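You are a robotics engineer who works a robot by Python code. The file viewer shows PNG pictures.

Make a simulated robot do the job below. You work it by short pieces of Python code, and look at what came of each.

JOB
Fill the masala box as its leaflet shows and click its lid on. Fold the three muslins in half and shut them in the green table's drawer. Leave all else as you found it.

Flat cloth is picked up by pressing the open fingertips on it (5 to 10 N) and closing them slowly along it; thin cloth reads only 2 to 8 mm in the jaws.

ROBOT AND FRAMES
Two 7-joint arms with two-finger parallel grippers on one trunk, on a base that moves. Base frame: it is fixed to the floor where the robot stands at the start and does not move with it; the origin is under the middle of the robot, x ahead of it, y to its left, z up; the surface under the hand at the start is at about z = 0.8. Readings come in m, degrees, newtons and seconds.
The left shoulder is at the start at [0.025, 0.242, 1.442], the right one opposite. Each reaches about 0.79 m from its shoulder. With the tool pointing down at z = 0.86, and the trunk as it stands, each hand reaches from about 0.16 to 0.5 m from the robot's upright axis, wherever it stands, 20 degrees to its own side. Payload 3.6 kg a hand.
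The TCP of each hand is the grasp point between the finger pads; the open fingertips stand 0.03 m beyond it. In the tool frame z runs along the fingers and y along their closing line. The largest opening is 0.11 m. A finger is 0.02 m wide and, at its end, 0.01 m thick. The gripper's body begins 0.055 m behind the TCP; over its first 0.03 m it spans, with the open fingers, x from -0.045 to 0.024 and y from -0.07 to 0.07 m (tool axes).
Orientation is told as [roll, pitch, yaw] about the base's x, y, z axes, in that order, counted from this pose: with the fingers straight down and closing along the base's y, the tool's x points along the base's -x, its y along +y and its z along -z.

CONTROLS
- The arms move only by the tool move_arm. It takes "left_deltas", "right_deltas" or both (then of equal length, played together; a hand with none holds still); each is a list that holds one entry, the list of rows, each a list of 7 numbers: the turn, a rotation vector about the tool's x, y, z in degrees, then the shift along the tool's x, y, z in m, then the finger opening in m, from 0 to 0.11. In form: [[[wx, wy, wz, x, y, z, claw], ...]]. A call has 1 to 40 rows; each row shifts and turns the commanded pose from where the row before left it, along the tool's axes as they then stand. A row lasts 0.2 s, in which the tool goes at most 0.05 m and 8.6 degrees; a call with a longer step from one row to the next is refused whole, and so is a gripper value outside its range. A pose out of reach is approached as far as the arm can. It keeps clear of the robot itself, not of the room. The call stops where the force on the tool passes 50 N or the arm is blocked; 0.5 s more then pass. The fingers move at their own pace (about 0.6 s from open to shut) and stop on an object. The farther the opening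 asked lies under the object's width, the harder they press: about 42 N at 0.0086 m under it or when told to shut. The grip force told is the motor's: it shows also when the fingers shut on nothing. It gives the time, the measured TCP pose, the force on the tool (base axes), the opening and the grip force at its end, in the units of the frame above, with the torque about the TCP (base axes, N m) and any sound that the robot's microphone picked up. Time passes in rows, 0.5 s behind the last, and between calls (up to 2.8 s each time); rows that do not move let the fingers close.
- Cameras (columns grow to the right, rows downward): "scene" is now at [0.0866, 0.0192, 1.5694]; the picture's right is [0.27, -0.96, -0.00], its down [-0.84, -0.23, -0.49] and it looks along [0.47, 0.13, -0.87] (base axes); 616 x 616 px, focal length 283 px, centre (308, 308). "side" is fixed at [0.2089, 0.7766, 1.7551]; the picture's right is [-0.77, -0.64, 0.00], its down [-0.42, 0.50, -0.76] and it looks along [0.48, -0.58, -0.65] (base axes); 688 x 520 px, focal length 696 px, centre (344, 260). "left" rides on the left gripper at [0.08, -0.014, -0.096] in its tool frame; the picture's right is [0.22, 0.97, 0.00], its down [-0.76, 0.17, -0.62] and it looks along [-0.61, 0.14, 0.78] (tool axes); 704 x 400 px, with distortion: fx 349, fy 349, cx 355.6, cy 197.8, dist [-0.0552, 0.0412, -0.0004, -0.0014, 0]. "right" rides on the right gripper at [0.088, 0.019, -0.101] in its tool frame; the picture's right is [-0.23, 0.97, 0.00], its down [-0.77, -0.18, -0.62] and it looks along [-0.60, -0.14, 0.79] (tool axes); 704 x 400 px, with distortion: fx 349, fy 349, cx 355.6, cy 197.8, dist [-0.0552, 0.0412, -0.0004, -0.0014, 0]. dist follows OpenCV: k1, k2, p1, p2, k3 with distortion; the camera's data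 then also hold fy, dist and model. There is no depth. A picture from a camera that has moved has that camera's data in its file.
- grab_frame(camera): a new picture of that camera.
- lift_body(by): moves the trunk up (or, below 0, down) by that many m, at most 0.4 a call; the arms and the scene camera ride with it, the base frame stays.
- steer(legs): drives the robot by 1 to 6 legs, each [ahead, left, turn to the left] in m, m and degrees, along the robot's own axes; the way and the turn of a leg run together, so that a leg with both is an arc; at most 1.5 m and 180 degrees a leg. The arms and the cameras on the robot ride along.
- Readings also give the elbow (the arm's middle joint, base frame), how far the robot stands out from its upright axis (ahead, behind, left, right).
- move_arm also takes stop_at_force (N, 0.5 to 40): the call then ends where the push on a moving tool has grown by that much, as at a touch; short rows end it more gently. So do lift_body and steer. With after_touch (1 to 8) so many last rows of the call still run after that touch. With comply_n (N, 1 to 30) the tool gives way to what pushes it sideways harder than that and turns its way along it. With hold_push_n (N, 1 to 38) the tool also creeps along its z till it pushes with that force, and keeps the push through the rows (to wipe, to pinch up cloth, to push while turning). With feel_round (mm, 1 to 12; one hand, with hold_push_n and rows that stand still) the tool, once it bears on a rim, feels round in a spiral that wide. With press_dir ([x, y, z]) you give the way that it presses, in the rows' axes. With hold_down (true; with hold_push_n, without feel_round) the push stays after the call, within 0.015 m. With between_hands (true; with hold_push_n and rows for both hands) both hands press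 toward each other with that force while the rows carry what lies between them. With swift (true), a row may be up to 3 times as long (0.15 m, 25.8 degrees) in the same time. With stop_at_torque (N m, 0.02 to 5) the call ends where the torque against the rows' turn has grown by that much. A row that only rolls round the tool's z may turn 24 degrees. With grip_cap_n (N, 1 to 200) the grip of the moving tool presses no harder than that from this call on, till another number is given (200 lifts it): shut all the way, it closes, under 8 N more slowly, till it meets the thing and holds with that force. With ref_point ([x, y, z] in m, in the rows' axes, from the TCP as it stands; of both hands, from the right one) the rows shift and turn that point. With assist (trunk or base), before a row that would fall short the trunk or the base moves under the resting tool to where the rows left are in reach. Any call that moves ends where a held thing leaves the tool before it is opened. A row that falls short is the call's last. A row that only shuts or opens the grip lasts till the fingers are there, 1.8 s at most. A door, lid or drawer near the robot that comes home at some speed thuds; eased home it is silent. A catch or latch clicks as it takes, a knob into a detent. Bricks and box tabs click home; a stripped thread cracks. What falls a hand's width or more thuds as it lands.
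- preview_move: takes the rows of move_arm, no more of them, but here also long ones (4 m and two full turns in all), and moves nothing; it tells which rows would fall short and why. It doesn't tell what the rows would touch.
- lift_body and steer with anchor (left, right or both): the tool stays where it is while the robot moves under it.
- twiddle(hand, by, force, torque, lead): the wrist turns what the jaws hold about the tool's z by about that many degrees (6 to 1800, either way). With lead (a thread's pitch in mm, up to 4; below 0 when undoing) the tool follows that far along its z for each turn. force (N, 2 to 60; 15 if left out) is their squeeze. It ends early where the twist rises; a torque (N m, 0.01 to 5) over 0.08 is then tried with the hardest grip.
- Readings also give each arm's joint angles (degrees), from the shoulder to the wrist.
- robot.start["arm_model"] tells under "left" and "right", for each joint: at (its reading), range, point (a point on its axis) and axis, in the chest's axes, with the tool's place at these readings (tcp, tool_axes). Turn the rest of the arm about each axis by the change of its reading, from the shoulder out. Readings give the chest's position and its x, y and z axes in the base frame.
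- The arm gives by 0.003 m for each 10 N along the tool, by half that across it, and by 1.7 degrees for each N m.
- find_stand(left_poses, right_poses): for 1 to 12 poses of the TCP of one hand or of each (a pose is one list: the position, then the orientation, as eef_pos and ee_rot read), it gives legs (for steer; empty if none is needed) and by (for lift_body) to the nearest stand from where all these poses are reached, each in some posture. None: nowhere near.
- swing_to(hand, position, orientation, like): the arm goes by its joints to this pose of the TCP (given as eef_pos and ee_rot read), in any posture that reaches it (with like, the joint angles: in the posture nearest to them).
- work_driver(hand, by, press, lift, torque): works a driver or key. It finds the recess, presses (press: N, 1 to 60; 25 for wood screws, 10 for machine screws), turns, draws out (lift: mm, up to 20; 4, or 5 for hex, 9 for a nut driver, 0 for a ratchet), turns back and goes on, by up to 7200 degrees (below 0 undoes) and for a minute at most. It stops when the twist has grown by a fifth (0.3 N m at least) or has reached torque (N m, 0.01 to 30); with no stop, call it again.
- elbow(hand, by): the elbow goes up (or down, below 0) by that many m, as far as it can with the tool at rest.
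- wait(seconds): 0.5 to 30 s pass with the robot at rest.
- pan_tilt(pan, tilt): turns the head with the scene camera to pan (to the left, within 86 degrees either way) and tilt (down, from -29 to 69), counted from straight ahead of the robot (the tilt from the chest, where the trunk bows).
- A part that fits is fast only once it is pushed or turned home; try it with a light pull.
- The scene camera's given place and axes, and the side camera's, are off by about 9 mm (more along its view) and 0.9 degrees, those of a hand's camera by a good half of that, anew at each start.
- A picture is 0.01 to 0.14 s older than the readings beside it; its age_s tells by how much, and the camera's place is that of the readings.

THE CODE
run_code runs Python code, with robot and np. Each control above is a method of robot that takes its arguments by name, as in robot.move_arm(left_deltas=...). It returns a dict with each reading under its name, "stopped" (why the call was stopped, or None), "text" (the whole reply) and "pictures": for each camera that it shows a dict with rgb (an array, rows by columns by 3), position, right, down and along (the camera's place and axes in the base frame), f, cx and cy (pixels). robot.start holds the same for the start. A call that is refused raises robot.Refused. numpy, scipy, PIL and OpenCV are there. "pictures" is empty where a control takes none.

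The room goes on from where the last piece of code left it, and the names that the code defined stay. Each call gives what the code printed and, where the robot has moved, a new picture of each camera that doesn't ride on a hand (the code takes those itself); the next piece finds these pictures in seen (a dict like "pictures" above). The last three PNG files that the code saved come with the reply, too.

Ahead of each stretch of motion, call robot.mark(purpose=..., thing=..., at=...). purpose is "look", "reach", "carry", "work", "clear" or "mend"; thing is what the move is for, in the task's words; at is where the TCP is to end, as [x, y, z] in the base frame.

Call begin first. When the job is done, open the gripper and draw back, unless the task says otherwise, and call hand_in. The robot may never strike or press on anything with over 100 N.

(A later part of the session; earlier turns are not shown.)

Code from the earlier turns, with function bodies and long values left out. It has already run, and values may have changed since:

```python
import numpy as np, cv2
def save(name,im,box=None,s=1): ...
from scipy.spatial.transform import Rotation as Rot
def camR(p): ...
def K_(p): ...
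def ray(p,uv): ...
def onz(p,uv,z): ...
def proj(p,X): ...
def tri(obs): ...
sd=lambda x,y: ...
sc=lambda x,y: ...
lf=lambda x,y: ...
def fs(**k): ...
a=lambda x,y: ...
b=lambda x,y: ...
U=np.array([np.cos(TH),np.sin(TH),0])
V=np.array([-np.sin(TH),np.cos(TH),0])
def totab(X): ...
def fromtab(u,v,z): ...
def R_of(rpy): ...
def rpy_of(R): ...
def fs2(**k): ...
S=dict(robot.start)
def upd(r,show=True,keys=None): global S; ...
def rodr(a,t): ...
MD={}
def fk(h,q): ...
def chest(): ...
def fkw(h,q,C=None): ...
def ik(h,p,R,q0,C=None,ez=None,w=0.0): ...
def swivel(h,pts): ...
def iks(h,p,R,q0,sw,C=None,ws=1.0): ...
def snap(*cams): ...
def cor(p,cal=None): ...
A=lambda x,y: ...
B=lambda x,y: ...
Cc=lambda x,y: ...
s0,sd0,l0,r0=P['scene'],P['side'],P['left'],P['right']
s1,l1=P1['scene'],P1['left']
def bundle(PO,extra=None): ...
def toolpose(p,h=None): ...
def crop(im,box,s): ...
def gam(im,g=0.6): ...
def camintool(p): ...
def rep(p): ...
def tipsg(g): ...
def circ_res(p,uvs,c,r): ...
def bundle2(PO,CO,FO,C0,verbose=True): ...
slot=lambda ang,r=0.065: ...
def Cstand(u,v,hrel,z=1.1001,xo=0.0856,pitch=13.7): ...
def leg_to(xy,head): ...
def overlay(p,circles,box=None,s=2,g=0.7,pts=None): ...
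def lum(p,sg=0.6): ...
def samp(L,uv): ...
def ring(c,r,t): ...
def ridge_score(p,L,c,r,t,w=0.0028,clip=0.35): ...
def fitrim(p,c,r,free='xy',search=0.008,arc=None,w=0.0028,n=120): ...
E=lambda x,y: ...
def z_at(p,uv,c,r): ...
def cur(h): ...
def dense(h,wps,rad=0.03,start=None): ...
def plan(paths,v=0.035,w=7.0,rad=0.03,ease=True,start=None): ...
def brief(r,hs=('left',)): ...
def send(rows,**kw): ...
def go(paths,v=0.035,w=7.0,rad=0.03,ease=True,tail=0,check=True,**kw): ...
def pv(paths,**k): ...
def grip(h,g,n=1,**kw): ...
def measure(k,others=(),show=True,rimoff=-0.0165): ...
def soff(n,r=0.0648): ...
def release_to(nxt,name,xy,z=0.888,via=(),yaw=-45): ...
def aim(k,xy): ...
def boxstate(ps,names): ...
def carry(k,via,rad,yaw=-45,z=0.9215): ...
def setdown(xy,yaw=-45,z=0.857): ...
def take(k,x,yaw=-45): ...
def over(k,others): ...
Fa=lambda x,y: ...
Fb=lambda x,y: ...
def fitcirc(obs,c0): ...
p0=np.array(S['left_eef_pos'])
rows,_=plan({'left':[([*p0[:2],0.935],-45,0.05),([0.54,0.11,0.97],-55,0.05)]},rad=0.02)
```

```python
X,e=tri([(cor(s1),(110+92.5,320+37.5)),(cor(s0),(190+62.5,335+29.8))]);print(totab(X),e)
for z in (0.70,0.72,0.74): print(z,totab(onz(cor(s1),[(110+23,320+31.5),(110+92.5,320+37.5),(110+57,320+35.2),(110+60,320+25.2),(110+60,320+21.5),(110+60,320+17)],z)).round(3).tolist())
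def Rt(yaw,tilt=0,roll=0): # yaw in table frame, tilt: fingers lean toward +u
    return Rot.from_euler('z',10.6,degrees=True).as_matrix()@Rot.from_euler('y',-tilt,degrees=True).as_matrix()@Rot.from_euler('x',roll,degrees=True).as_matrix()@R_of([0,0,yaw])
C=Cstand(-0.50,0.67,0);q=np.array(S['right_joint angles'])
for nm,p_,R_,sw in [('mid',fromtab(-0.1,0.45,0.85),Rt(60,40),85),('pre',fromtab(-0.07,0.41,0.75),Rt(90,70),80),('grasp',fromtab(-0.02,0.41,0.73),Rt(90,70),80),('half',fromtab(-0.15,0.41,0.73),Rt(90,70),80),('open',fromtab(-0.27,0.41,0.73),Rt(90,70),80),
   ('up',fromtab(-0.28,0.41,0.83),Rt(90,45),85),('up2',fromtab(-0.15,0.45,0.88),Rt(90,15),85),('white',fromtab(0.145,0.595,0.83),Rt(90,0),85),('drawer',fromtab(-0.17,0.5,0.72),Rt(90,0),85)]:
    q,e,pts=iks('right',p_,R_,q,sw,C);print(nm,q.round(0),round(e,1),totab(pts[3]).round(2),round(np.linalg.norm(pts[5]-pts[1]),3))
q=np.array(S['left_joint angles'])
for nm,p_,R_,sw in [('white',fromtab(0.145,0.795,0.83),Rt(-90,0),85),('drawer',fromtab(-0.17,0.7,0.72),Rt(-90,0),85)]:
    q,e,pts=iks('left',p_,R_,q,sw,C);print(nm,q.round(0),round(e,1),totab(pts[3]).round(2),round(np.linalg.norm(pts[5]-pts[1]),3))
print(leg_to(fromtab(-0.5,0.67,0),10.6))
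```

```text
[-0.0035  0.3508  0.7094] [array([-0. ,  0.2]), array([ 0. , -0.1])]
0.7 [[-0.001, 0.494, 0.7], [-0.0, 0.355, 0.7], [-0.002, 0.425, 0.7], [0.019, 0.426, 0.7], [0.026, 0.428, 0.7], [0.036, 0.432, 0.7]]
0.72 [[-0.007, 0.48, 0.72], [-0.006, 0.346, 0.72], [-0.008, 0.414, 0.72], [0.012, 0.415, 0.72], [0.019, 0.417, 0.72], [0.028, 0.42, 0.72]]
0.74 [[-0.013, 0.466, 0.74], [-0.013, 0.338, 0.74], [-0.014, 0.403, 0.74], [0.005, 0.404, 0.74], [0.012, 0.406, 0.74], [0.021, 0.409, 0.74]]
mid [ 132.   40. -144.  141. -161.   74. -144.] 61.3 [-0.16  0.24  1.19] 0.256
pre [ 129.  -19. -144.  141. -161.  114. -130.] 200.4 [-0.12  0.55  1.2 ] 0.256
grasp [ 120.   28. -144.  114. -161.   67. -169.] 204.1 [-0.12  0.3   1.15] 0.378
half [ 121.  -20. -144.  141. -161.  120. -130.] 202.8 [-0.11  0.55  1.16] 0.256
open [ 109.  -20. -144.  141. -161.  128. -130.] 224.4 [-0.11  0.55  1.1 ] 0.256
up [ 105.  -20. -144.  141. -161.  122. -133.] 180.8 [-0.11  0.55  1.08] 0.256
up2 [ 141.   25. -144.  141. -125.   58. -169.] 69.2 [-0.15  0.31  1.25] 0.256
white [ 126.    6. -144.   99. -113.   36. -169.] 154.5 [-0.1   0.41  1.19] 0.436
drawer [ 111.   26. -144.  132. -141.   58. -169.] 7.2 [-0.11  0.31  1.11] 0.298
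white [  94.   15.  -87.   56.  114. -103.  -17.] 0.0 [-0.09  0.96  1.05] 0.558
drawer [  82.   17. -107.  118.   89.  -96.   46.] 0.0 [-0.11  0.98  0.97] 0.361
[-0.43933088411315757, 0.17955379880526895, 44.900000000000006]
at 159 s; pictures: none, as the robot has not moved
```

```python
for st in [(-0.50,0.67,0),(-0.50,0.70,0)]:
  C=Cstand(*st);q=np.array(S['right_joint angles']);print(st)
  for tl in (60,75):
    q=np.array(S['right_joint angles'])
    for nm,p_,R_,sw in [('mid',fromtab(-0.1,0.47,0.87),Rt(-50,30),85),('pre',fromtab(-0.07,0.414,0.745),Rt(-90,tl),70),('grasp',fromtab(-0.02,0.414,0.725),Rt(-90,tl),70),('half',fromtab(-0.15,0.414,0.725),Rt(-90,tl),70),('open',fromtab(-0.27,0.414,0.725),Rt(-90,tl),70),
      ('up',fromtab(-0.28,0.40,0.83),Rt(-90,45),85),('up2',fromtab(-0.15,0.45,0.88),Rt(-90,15),85),('white',fromtab(0.145,0.595,0.83),Rt(-90,0),85),('drawer',fromtab(-0.17,0.5,0.72),Rt(-90,0),85)]:
      q,e,pts=iks('right',p_,R_,q,sw,C);print(' ',tl,nm,q.round(0),round(e,1),totab(pts[3]).round(2),round(np.linalg.norm(pts[5]-pts[1]),3))
```

```text
(-0.5, 0.67, 0)
  60 mid [ 101.   53. -103.  141. -161.  100.  -68.] 38.7 [-0.19  0.2   1.08] 0.256
  60 pre [ -14.  -20.   19.  128. -161.   50. -148.] 26.2 [-0.51  0.53  0.82] 0.314
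  60 grasp [  -4.  -20.   21.  118. -161.   48. -150.] 30.8 [-0.46  0.53  0.8 ] 0.361
  60 half [ -31.  -15.   12.  134. -161.   39. -137.] 1.1 [-0.59  0.51  0.86] 0.288
  60 open [ -56.  -14.   11.  136. -114.   21. -169.] 1.4 [-0.67  0.5   0.96] 0.278
  60 up [ -60.  -15.   23.  141. -114.   35. -169.] 105.2 [-0.68  0.5   0.98] 0.256
  60 up2 [  72.   56.  -63.  141. -157.  127.  -58.] 48.4 [-0.22  0.18  1.  ] 0.256
  60 white [  95.    6.  -87.   49. -130.  103.  -80.] 0.0 [-0.09  0.42  1.05] 0.571
  60 drawer [  72.   47.  -99.  131. -157.   98.  -31.] 0.0 [-0.2   0.22  0.97] 0.301
  75 mid [ 101.   53. -103.  141. -161.  100.  -68.] 38.7 [-0.19  0.2   1.08] 0.256
  75 pre [ -19.   -5.    6.  124. -161.   20. -121.] 0.6 [-0.54  0.45  0.82] 0.334
  75 grasp [  -9.   -5.    7.  114. -161.   21. -123.] 0.6 [-0.49  0.45  0.8 ] 0.375
  75 half [ -34.    2.    2.  125. -161.    3. -108.] 0.7 [-0.61  0.42  0.87] 0.328
  75 open [ -56.    5.   -0.  126. -161.  -22.  -94.] 1.0 [-0.68  0.4   0.96] 0.327
  75 up [ -60.  -15.   23.  141. -114.   35. -169.] 105.2 [-0.68  0.5   0.98] 0.256
  75 up2 [  72.   56.  -63.  141. -157.  127.  -58.] 48.4 [-0.22  0.18  1.  ] 0.256
  75 white [  95.    6.  -87.   49. -130.  103.  -80.] 0.0 [-0.09  0.42  1.05] 0.571
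  75 drawer [  72.   47.  -99.  131. -157.   98.  -31.] 0.0 [-0.2   0.22  0.97] 0.301
(-0.5, 0.7, 0)
  60 mid [  91.   62.  -92.  141. -161.   99.  -78.] 42.2 [-0.23  0.2   1.06] 0.256
  60 pre [ -10.  -20.   25.  129. -161.   56. -151.] 17.6 [-0.49  0.55  0.81] 0.314
  60 grasp [  -0.  -20.   27.  118. -161.   54. -154.] 23.3 [-0.44  0.55  0.8 ] 0.361
  60 half [ -31.   -6.   13.  134. -161.   37. -127.] 0.7 [-0.59  0.48  0.85] 0.291
  60 open [ -54.  -12.   17.  136. -111.   25. -169.] 0.8 [-0.67  0.52  0.95] 0.282
  60 up [ -51.  -18.   39.  141. -118.   56. -169.] 96.7 [-0.66  0.54  0.94] 0.256
  60 up2 [  62.   63.  -53.  141. -154.  123.  -64.] 49.3 [-0.26  0.19  1.  ] 0.256
  60 white [  94.   11.  -87.   53. -130.  103.  -80.] 0.0 [-0.09  0.42  1.05] 0.563
  60 drawer [  67.   54.  -93.  133. -158.   98.  -38.] 0.0 [-0.23  0.22  0.97] 0.295
  75 mid [  91.   62.  -92.  141. -161.   99.  -78.] 42.2 [-0.23  0.2   1.06] 0.256
  75 pre [ -19.    2.    8.  123. -161.   19. -113.] 0.5 [-0.54  0.44  0.82] 0.336
  75 grasp [  -9.    2.    7.  114. -161.   20. -115.] 0.5 [-0.49  0.44  0.8 ] 0.377
  75 half [ -35.    7.    5.  125. -161.    2. -102.] 0.3 [-0.61  0.42  0.87] 0.331
  75 open [ -56.    8.    4.  125. -161.  -23.  -89.] 0.6 [-0.67  0.41  0.96] 0.33
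  75 up [ -51.  -18.   39.  141. -118.   56. -169.] 96.7 [-0.66  0.54  0.94] 0.256
  75 up2 [  62.   63.  -53.  141. -154.  123.  -64.] 49.3 [-0.26  0.19  1.  ] 0.256
  75 white [  94.   11.  -87.   53. -130.  103.  -80.] 0.0 [-0.09  0.42  1.05] 0.563
  75 drawer [  67.   54.  -93.  133. -158.   98.  -38.] 0.0 [-0.23  0.22  0.97] 0.295
at 159 s; pictures: none, as the robot has not moved
```

```python
def rel(x,y,z): return np.array([x,y,z])
C0=(np.array([0.0856,0,1.1001]),Rot.from_euler('y',13.7,degrees=True).as_matrix())
def Rr(yaw,tilt=0): return Rot.from_euler('y',-tilt,degrees=True).as_matrix()@R_of([0,0,yaw])
def feas(h,p_,R_,seed,sws=(20,35,50,65,80,95,110),C=C0):
    out=[]
    for sw in sws:
        q,e,pts=iks(h,np.array(p_),R_,seed,sw,C)
        if e<0.5 and abs(swivel(h,pts)-sw)<3:
            m=np.minimum(q-MD[h]['rng'][:,0],MD[h]['rng'][:,1]-q).min();out.append((m,sw,q,pts[3]))
    if not out: return 'none'
    b_=max(out,key=lambda t:t[0]);return 'sw ok %s best %d margin %d q %s elbow %s'%([o[1] for o in out],b_[1],b_[0],b_[2].round(0),b_[3].round(2))
sR=[70,30,-80,110,-130,100,-50];sL=[70,30,-80,110,110,-100,30]
for nm,p_,yaw,tl in [('grasp',(0.46,-0.14,0.73),-90,42),('grasp',(0.46,-0.24,0.73),-90,42),('pulled',(0.33,-0.14,0.73),-90,42),('pulled',(0.33,-0.14,0.735),-90,15),('pulled',(0.27,-0.14,0.735),-90,0),('pinch',(0.63,-0.1,0.83),-90,0),('lift',(0.55,-0.1,0.97),-90,0),('lift',(0.40,-0.1,0.95),-90,0),('place',(0.33,-0.1,0.71),-90,0),('drag',(0.75,-0.1,0.83),0,30),('dragend',(0.48,-0.1,0.83),0,30)]:
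    print(nm,p_,tl);print('   R',feas('right',p_,Rr(yaw,tl),sR));print('   L',feas('left',(p_[0],-p_[1],p_[2]),Rr(yaw,tl),sL))
```

```text
grasp (0.46, -0.14, 0.73) 42
   R none
   L sw ok [20, 35, 50, 65, 80, 95, 110] best 95 margin 20 q [  82.   36. -116.  123.   39.  -97.   49.] elbow [0.35 0.41 0.99]
grasp (0.46, -0.24, 0.73) 42
   R none
   L sw ok [20, 35, 50, 65, 80, 95, 110] best 110 margin 16 q [  90.   54. -126.  127.   26.  -79.   41.] elbow [0.3  0.48 1.03]
pulled (0.33, -0.14, 0.73) 42
   R none
   L sw ok [20, 35, 50, 65, 80, 95] best 80 margin 4 q [  71.   33. -125.  139.   42. -129.   74.] elbow [0.33 0.39 0.94]
pulled (0.33, -0.14, 0.735) 15
   R none
   L sw ok [20, 35, 50, 65, 80, 95, 110] best 110 margin 5 q [ 100.   28. -133.  138.   63.  -86.   60.] elbow [0.39 0.37 1.06]
pulled (0.27, -0.14, 0.735) 0
   R sw ok [95, 110] best 95 margin 3 q [  88.   35. -121.  141. -157.   91.   -4.] elbow [ 0.36 -0.4   1.01]
   L sw ok [35, 50, 65, 80, 95, 110] best 110 margin 3 q [ 101.   27. -134.  140.   73.  -77.   55.] elbow [0.39 0.36 1.06]
pinch (0.63, -0.1, 0.83) 0
   R sw ok [65, 80, 95, 110] best 95 margin 36 q [  99.   14.  -97.   60. -119.   97.  -73.] elbow [ 0.41 -0.29  1.07]
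   L sw ok [20, 35, 50, 65, 80, 95, 110] best 95 margin 36 q [ 99.  13. -97.  60. 119. -97. -14.] elbow [0.41 0.29 1.07]
lift (0.55, -0.1, 0.97) 0
   R sw ok [65, 80, 95, 110] best 95 margin 46 q [ 114.   25.  -93.   88. -118.  112.  -63.] elbow [ 0.4  -0.34  1.15]
   L sw ok [65, 80, 95, 110] best 80 margin 29 q [ 103.   24.  -77.   88.  135. -129.   20.] elbow [0.4  0.34 1.1 ]
lift (0.4, -0.1, 0.95) 0
   R sw ok [65, 80, 95, 110] best 80 margin 19 q [  98.   32.  -75.  125. -133.  128.  -43.] elbow [ 0.38 -0.38  1.08]
   L sw ok [65, 80, 95, 110] best 110 margin 19 q [ 128.   31. -107.  125.  132.  -90.   25.] elbow [0.36 0.38 1.21]
place (0.33, -0.1, 0.71) 0
   R sw ok [80, 95, 110] best 110 margin 17 q [  99.   21. -129.  125. -139.   71.    3.] elbow [ 0.4  -0.33  1.05]
   L sw ok [20, 35, 50, 65, 80, 95, 110] best 95 margin 19 q [  87.   28. -116.  125.   82.  -86.   40.] elbow [0.38 0.37 1.  ]
drag (0.75, -0.1, 0.83) 30
   R sw ok [65, 80, 95, 110] best 110 margin 24 q [ 101.    6. -112.   45. -114.   59. -147.] elbow [ 0.42 -0.25  1.07]
   L sw ok [20, 35, 50, 65, 80, 95, 110] best 80 margin 29 q [ 91.   7. -83.  44.  77. -72.  63.] elbow [0.41 0.25 1.03]
dragend (0.48, -0.1, 0.83) 30
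   R sw ok [110] best 110 margin 8 q [ 111.   27. -119.  125. -156.   86.  -95.] elbow [ 0.39 -0.36  1.12]
   L sw ok [20, 35, 50, 65, 80, 95, 110] best 110 margin 19 q [ 111.   27. -119.  125.   74.  -86.  135.] elbow [0.39 0.36 1.12]
at 159 s; pictures: none, as the robot has not moved
```

```python
robot.mark(purpose='reach',thing="handle of the green table's drawer",at=fromtab(-0.015,0.414,0.725).tolist())
r=robot.steer(legs=[leg_to(fromtab(-0.56,0.29,0),10.6)]);upd(r,False);brief(r,('left','right'))
print(S['robot x, y, heading'],totab([*S['robot x, y, heading'][:2],0]))
P3=snap('scene','left','right')
save('a.png',gam(P3['scene']['rgb']),(120,100,560,360),3)
save('b.png',gam(P3['left']['rgb']),None,2)
```

```text
t 161.7 stopped: None []
  left [0.1281, 0.3025, 0.9692] [0.2, 0.0, -9.5] F [0.2, 0.2, -0.1] T [-0.03, 0.02, 0.0] gap 0.0496 0.0 
    q [106.2, 38.9, -79.7, 128.7, 141.0, -121.6, 111.8] elbow [-0.202  0.711  1.115] tab [-0.1722  0.4275  0.9692]
  right [0.1812, 0.0484, 1.0077] [0.1, -0.2, 11.1] F [0.0, 0.3, 0.4] T [-0.03, 0.0, 0.0] gap 0.11 0.0 
    q [123.8, 38.9, -91.1, 125.9, -105.9, 109.6, -128.5] elbow [-0.208 -0.119  1.187] tab [-0.1668  0.1679  1.0077]
[-0.228, 0.1002, 11.1] [-0.5594  0.2941  0.    ]
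at 162 s; pictures: scene, side, a.png, b.png
```

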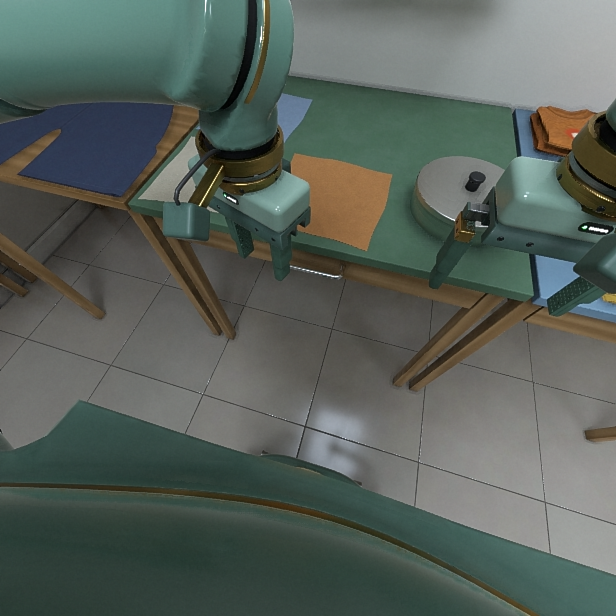

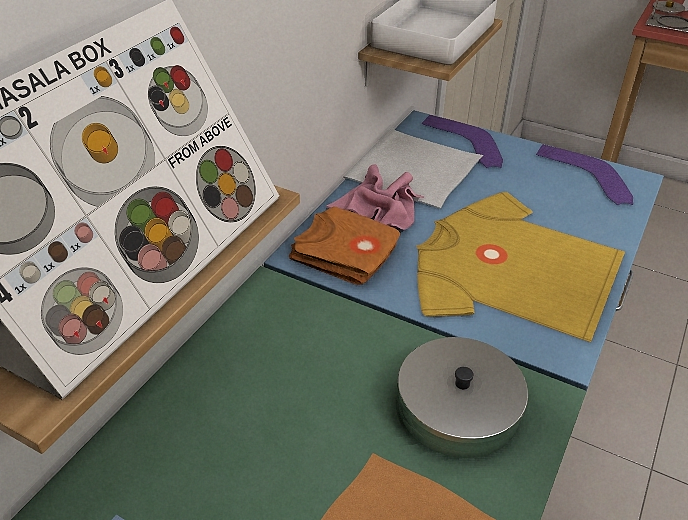

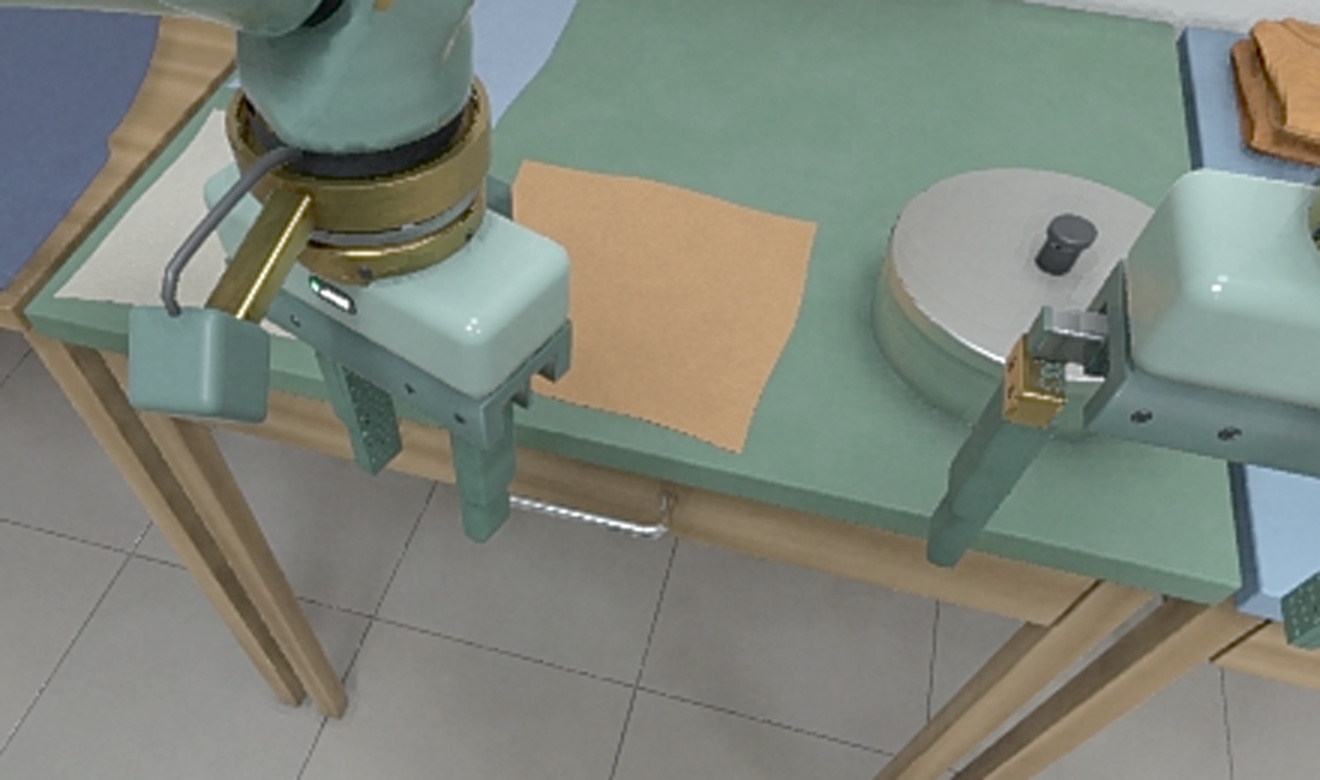

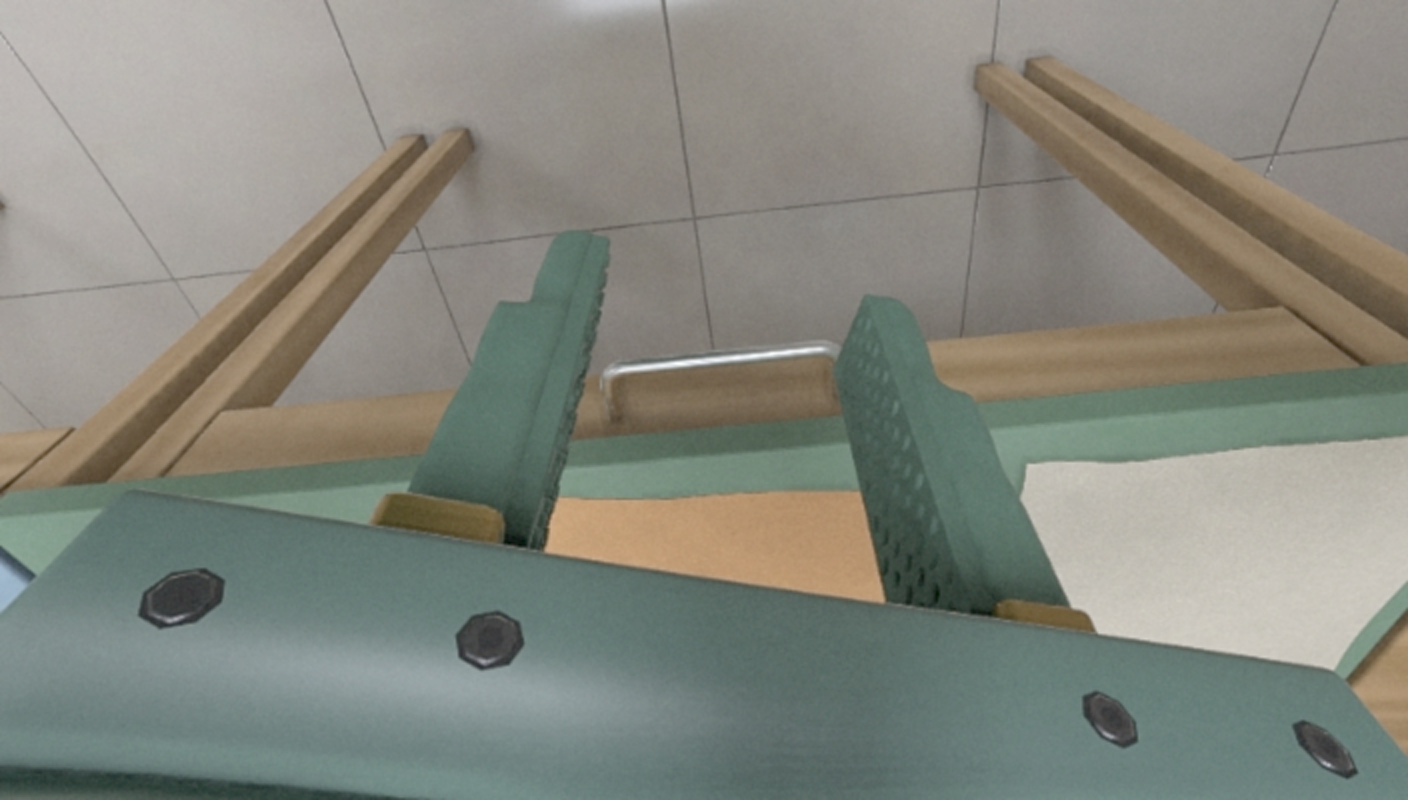

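```python
s3,l3=cor(P3['scene']),cor(P3['left']);s1c=cor(s1);s0c=cor(s0)
G=lambda x,y:(120+x/3,100+y/3)
def planeu(p,uv,u):
    v=ray(p,uv);o=totab(p['position']);d=np.array([v@U,v@V,v[2]]);return o+d*(u-o[0])/d[0]
for n,ob in dict(hR=[(s3,G(655,531)),(l3,Cc(609,373)),(s1c,(202.5,357.5))],hL=[(l3,Cc(833,349)),(s1c,(133,351.5))],footR=[(s3,G(668,497)),(l3,Cc(612,418))],
   frontR=[(s3,G(1050,626)),(l3,Cc(222,411))],o_nr=[(s3,G(741,452)),(s1c,B(649,426))],o_fr=[(s3,G(817,225)),(cor(l1),Cc(763,423))],w_nr=[(l3,Cc(1027,464)),(s1c,B(192,373))]).items():
    X,e=tri(ob);print(n,totab(X),e)
print('frontL',planeu(l3,Cc(1281,308),0.04),planeu(s3,G(210,422),0.04))
print('edge top',totab(onz(s3,[G(25,313),G(1240,587),G(700,459)],0.7974)),'edge bottom',planeu(s3,G(700,484),0.002),planeu(l3,Cc(700,428),0.002))
print('barwidth',planeu(l3,Cc(720,349),-0.005),planeu(l3,Cc(720,366),-0.005))
```

```text
hR [-0.0079  0.3457  0.7243] [array([1.1, 0. ]), array([ 1.1, -0.6]), array([-0.6,  0. ])]
hL [-0.0085  0.4771  0.7241] [array([0. , 0.1]), array([0., 0.])]
footR [0.0098 0.3446 0.7443] [array([ 0.1, -0.5]), array([-0.1, -0.8])]
frontR [0.027  0.0475 0.6757] [array([ 0. , -0.1]), array([-0. , -0.1])]
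o_nr [0.0139 0.303  0.8   ] [array([0.1, 0.2]), array([-0.2, -0.2])]
o_fr [0.269  0.2871 0.7946] [array([0.5, 0.1]), array([ 1., -0.])]
w_nr [0.0202 0.566  0.8023] [array([0.1, 0.1]), array([0.1, 0.1])]
frontL [0.04   0.7914 0.6578] [0.04   0.7578 0.6603]
edge top [[-0.0037  0.8299  0.7974]
 [-0.001  -0.0037  0.7974]
 [ 0.003   0.3279  0.7974]] edge bottom [0.002  0.3242 0.7741] [0.002  0.3981 0.7712]
barwidth [-0.005   0.4107  0.7074] [-0.005   0.4105  0.7251]
at 162 s; pictures: none, as the robot has not moved
```

```python
HB=fromtab(-0.007,0.4115,0.722);Rh=Rt(-90,55);zt=Rh[:,2]
pre=HB-zt*0.065
path={'left':[(fromtab(-0.125,0.42,0.86),Rt(-65,30),0.035),(pre,Rh,0.03)]}
pv(path,rad=0.06)
go(path,rad=0.06)
Q=snap('left','scene');pl=cor(Q['left']);t,R=cur('left')
bar=np.array([fromtab(-0.007,v_,0.722) for v_ in np.linspace(0.346,0.477,12)])
save('a.png',overlay(pl,[],pts=proj(pl,bar)))
ps=cor(Q['scene']);save('b.png',overlay(ps,[],(220,200,380,320),7,pts=np.vstack([proj(ps,bar),proj(ps,t+tipsg(0.03)@R.T)])))
```

```text
15 every row is in reach
t 165.2 stopped: None ["left joints allow a turn about the tool's z of: [250.0, -220.0]"]
  left [0.2416, 0.3075, 0.7591] [55.0, 0.1, -79.6] F [0.5, 0.1, 1.0] T [-0.02, 0.16, 0.0] gap 0.0301 0.0 
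    q [67.0, 35.0, -97.6, 118.9, 25.1, -100.9, 37.6] elbow [-0.245  0.693  0.932] tab [-0.0597  0.4115  0.7591]
at 165 s; pictures: scene, side, a.png, b.png
```

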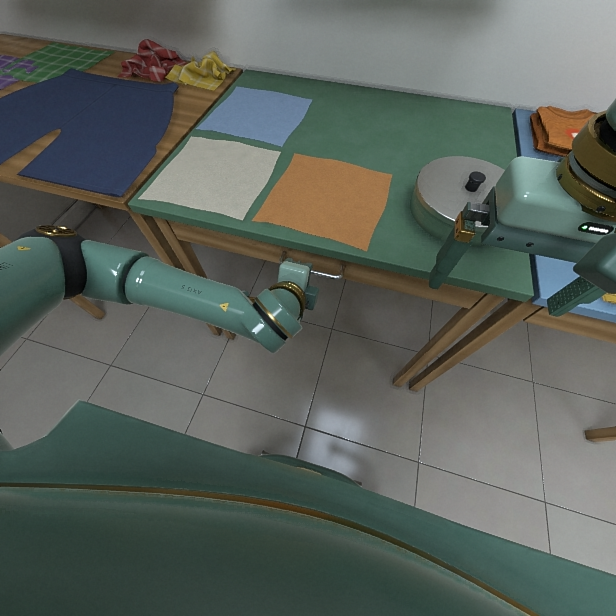

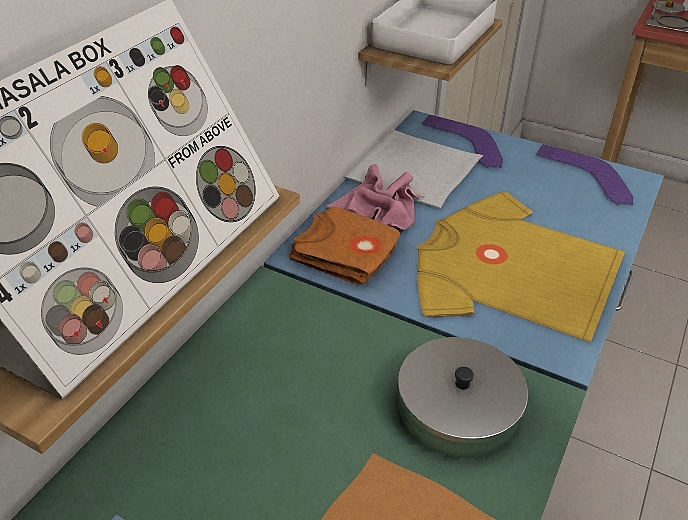

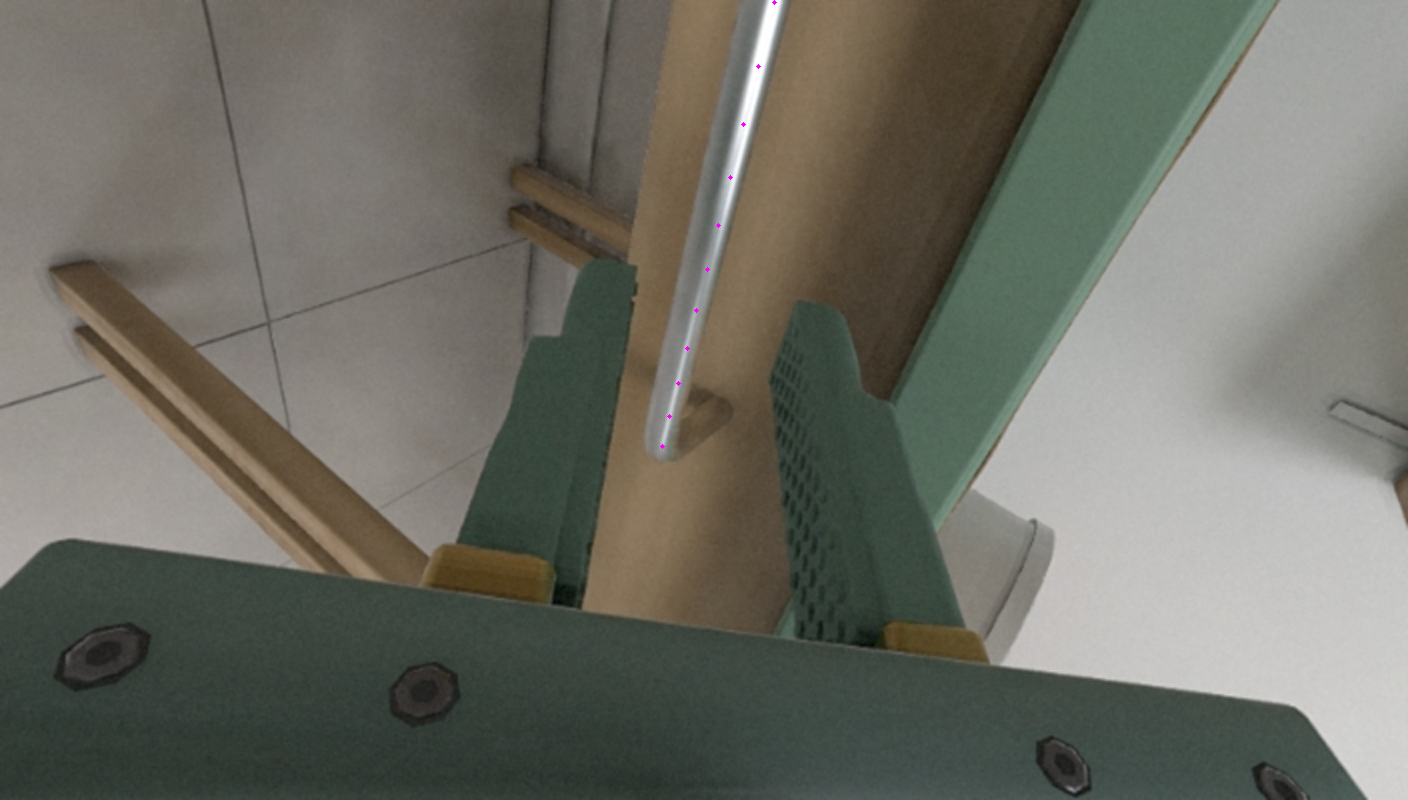

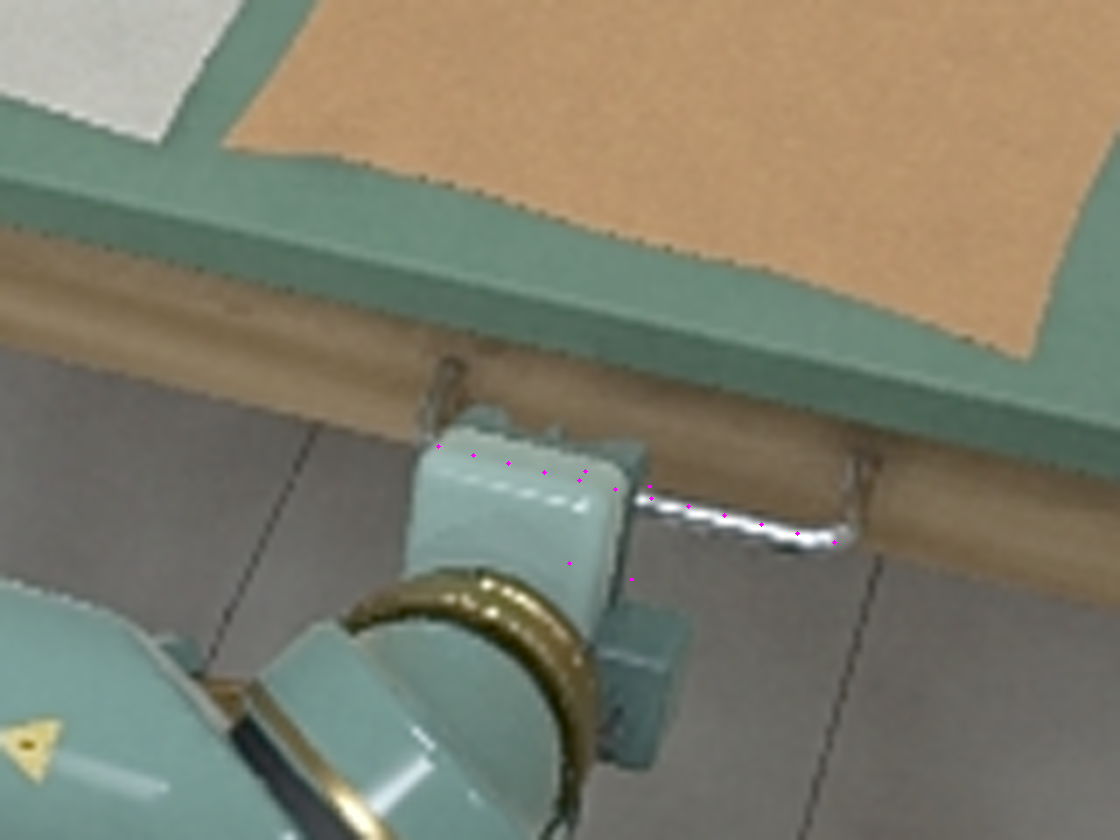

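```python
HB=fromtab(-0.0075,0.4115,0.721)
def hp(d,tl): 
    R=Rt(-90,tl);return (HB-d*U-R[:,2]*0.016,R)
pv({'left':[hp(0,55),hp(0.05,55),hp(0.11,48),hp(0.17,38),hp(0.215,30),hp(0.26,22)]})
r=go({'left':[hp(0,55)]},v=0.02,stop_at_force=8)
assert r['stopped'] is None
r=send({'left':[[0,0,0,0,0,0,0.016],[0,0,0,0,0,0,0.0]]},grip_cap_n=30)
assert 0.006<S['left_finger_gap']<0.014
robot.mark(purpose='work',thing="pull the green table's drawer open",at=hp(0.26,22)[0].tolist())
r=go({'left':[hp(0.015,55)]},v=0.005,ease=False,stop_at_force=25)
```

```text
11 left hand would fall short: row 11 (row 11: the arm would meet the robot's body; short by 0.008 m and 1.0 degrees; the last pose is in reach with the trunk moved by 0.05 m; with assist the robot looks for a place from which the rows are in reach)
t 167.7 stopped: None ["left joints allow a turn about the tool's z of: [250.0, -220.0]"]
  left [0.2796, 0.315, 0.7303] [54.9, 0.0, -79.6] F [0.0, 0.1, -0.3] T [-0.02, -0.02, -0.01] gap 0.0301 0.1 
    q [69.2, 32.2, -99.9, 107.8, 21.7, -89.8, 35.7] elbow [-0.233  0.679  0.935] tab [-0.021   0.4119  0.7303]
t 169.1 stopped: None ['left_mean force: [1.03, -0.04, 1.04]', 'right_mean force: [-0.11, 0.44, 0.55]', "left joints allow a turn about the tool's z of: [250.0, -220.0]"]
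  left [0.2803, 0.3148, 0.7314] [55.1, -0.2, -79.1] F [2.0, 1.0, 1.9] T [-0.01, -0.03, -0.04] gap 0.0099 26.3 
    q [69.0, 32.1, -99.5, 107.7, 21.8, -90.2, 36.0] elbow [-0.233  0.679  0.935] tab [-0.0203  0.4116  0.7314]
t 170.4 stopped: None ["left joints allow a turn about the tool's z of: [250.0, -220.0]"]
  left [0.2667, 0.312, 0.7313] [55.3, -0.2, -79.2] F [5.5, 0.3, 4.7] T [-0.19, -0.09, 0.14] gap 0.0099 25.9 
    q [67.4, 32.8, -99.3, 110.2, 21.0, -92.8, 36.9] elbow [-0.239  0.683  0.929] tab [-0.0342  0.4113  0.7313]
at 170 s; pictures: scene, side
```

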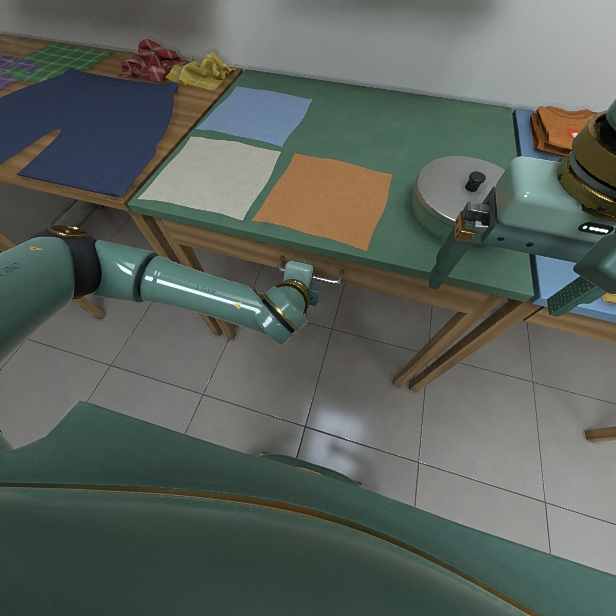

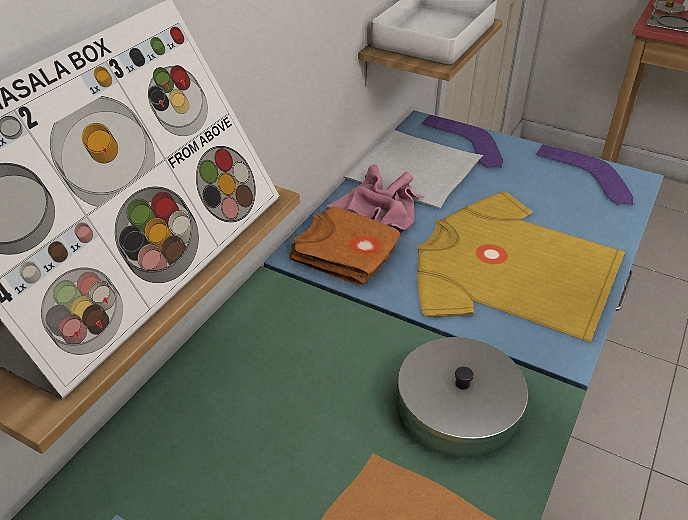

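```python
HB=fromtab(-0.0075,0.4113,0.7225)
pv({'left':[hp(0.05,52),hp(0.11,42),hp(0.17,30),hp(0.215,20),hp(0.26,10)]})
r=go({'left':[hp(0.05,52),hp(0.11,42),hp(0.17,30)]},v=0.022,w=5)
Q=snap('scene');save('a.png',gam(Q['scene']['rgb']),(100,170,540,420),3)
```

```text
10 every row is in reach
t 172.6 stopped: None ["left joints allow a turn about the tool's z of: [250.0, -210.0]"]
  left [0.1171, 0.284, 0.7372] [30.1, -0.5, -79.4] F [5.5, -2.2, 3.5] T [-0.31, -0.26, 0.21] gap 0.0099 26.4 
    q [59.8, 37.1, -94.4, 133.6, 52.4, -116.5, 43.6] elbow [-0.269  0.702  0.911] tab [-0.1864  0.4113  0.7372]
at 173 s; pictures: scene, side, a.png
```

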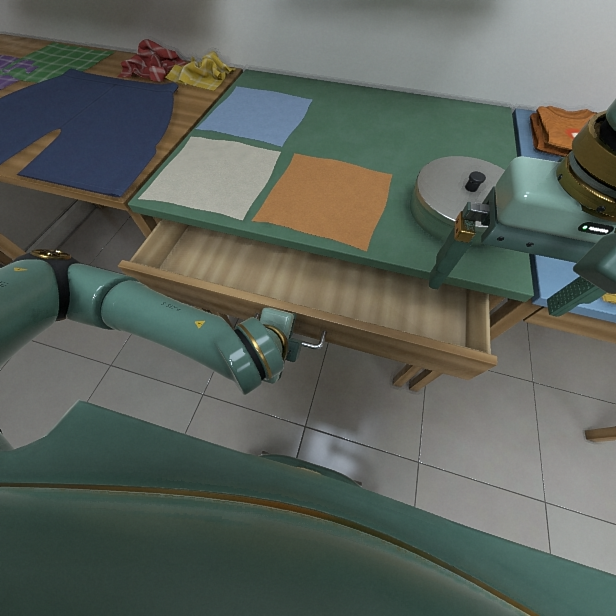

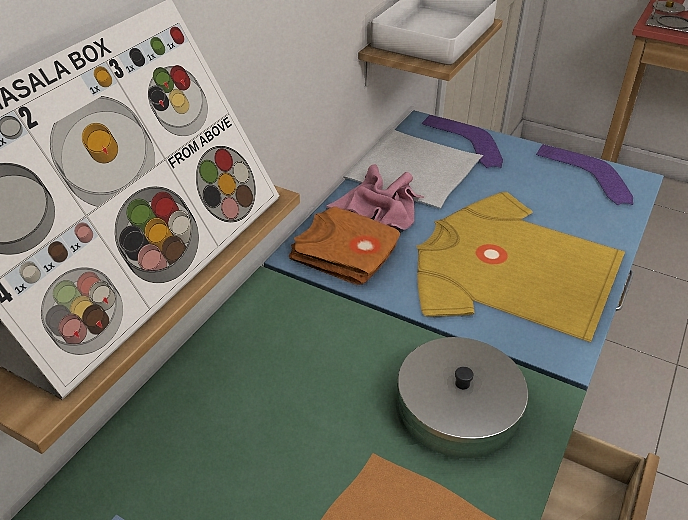

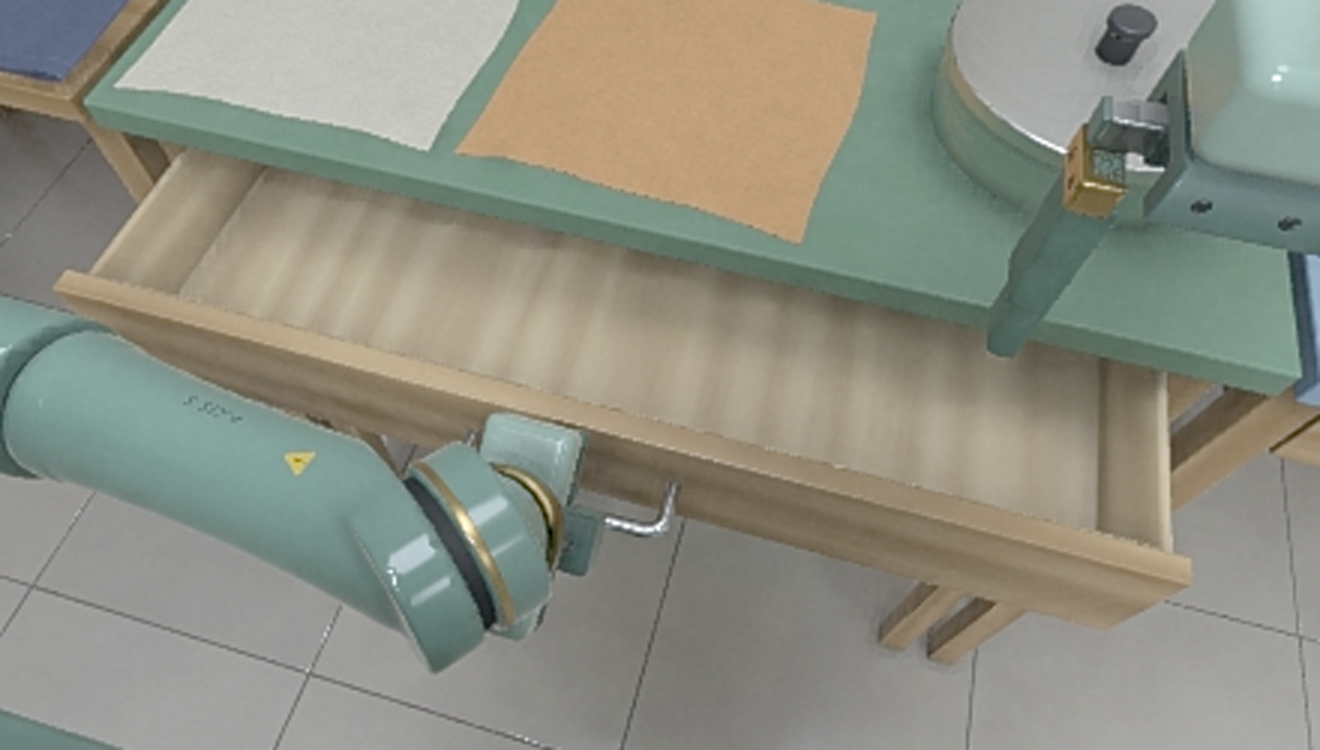

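```python
r=go({'left':[hp(0.215,20),hp(0.26,10)]},v=0.015,w=5,ease=False,stop_at_force=15)
P4=snap('scene','side','right');save('a.png',gam(P4['scene']['rgb']),(70,190,510,450),3);save('b.png',gam(P4['side']['rgb']),(528,400,688,520),6)
save('c.png',gam(P4['right']['rgb']),None,2)
```

```text
t 176.6 stopped: None ["left joints allow a turn about the tool's z of: [230.0, -180.0]"]
  left [0.0341, 0.2687, 0.7392] [9.8, 0.2, -79.2] F [4.5, -4.3, 3.7] T [-0.24, -0.2, 0.29] gap 0.0099 25.9 
    q [58.2, 36.2, -92.4, 139.7, 77.7, -124.8, 52.6] elbow [-0.272  0.698  0.905] tab [-0.2708  0.4115  0.7392]
at 177 s; pictures: scene, side, a.png, b.png, c.png
```

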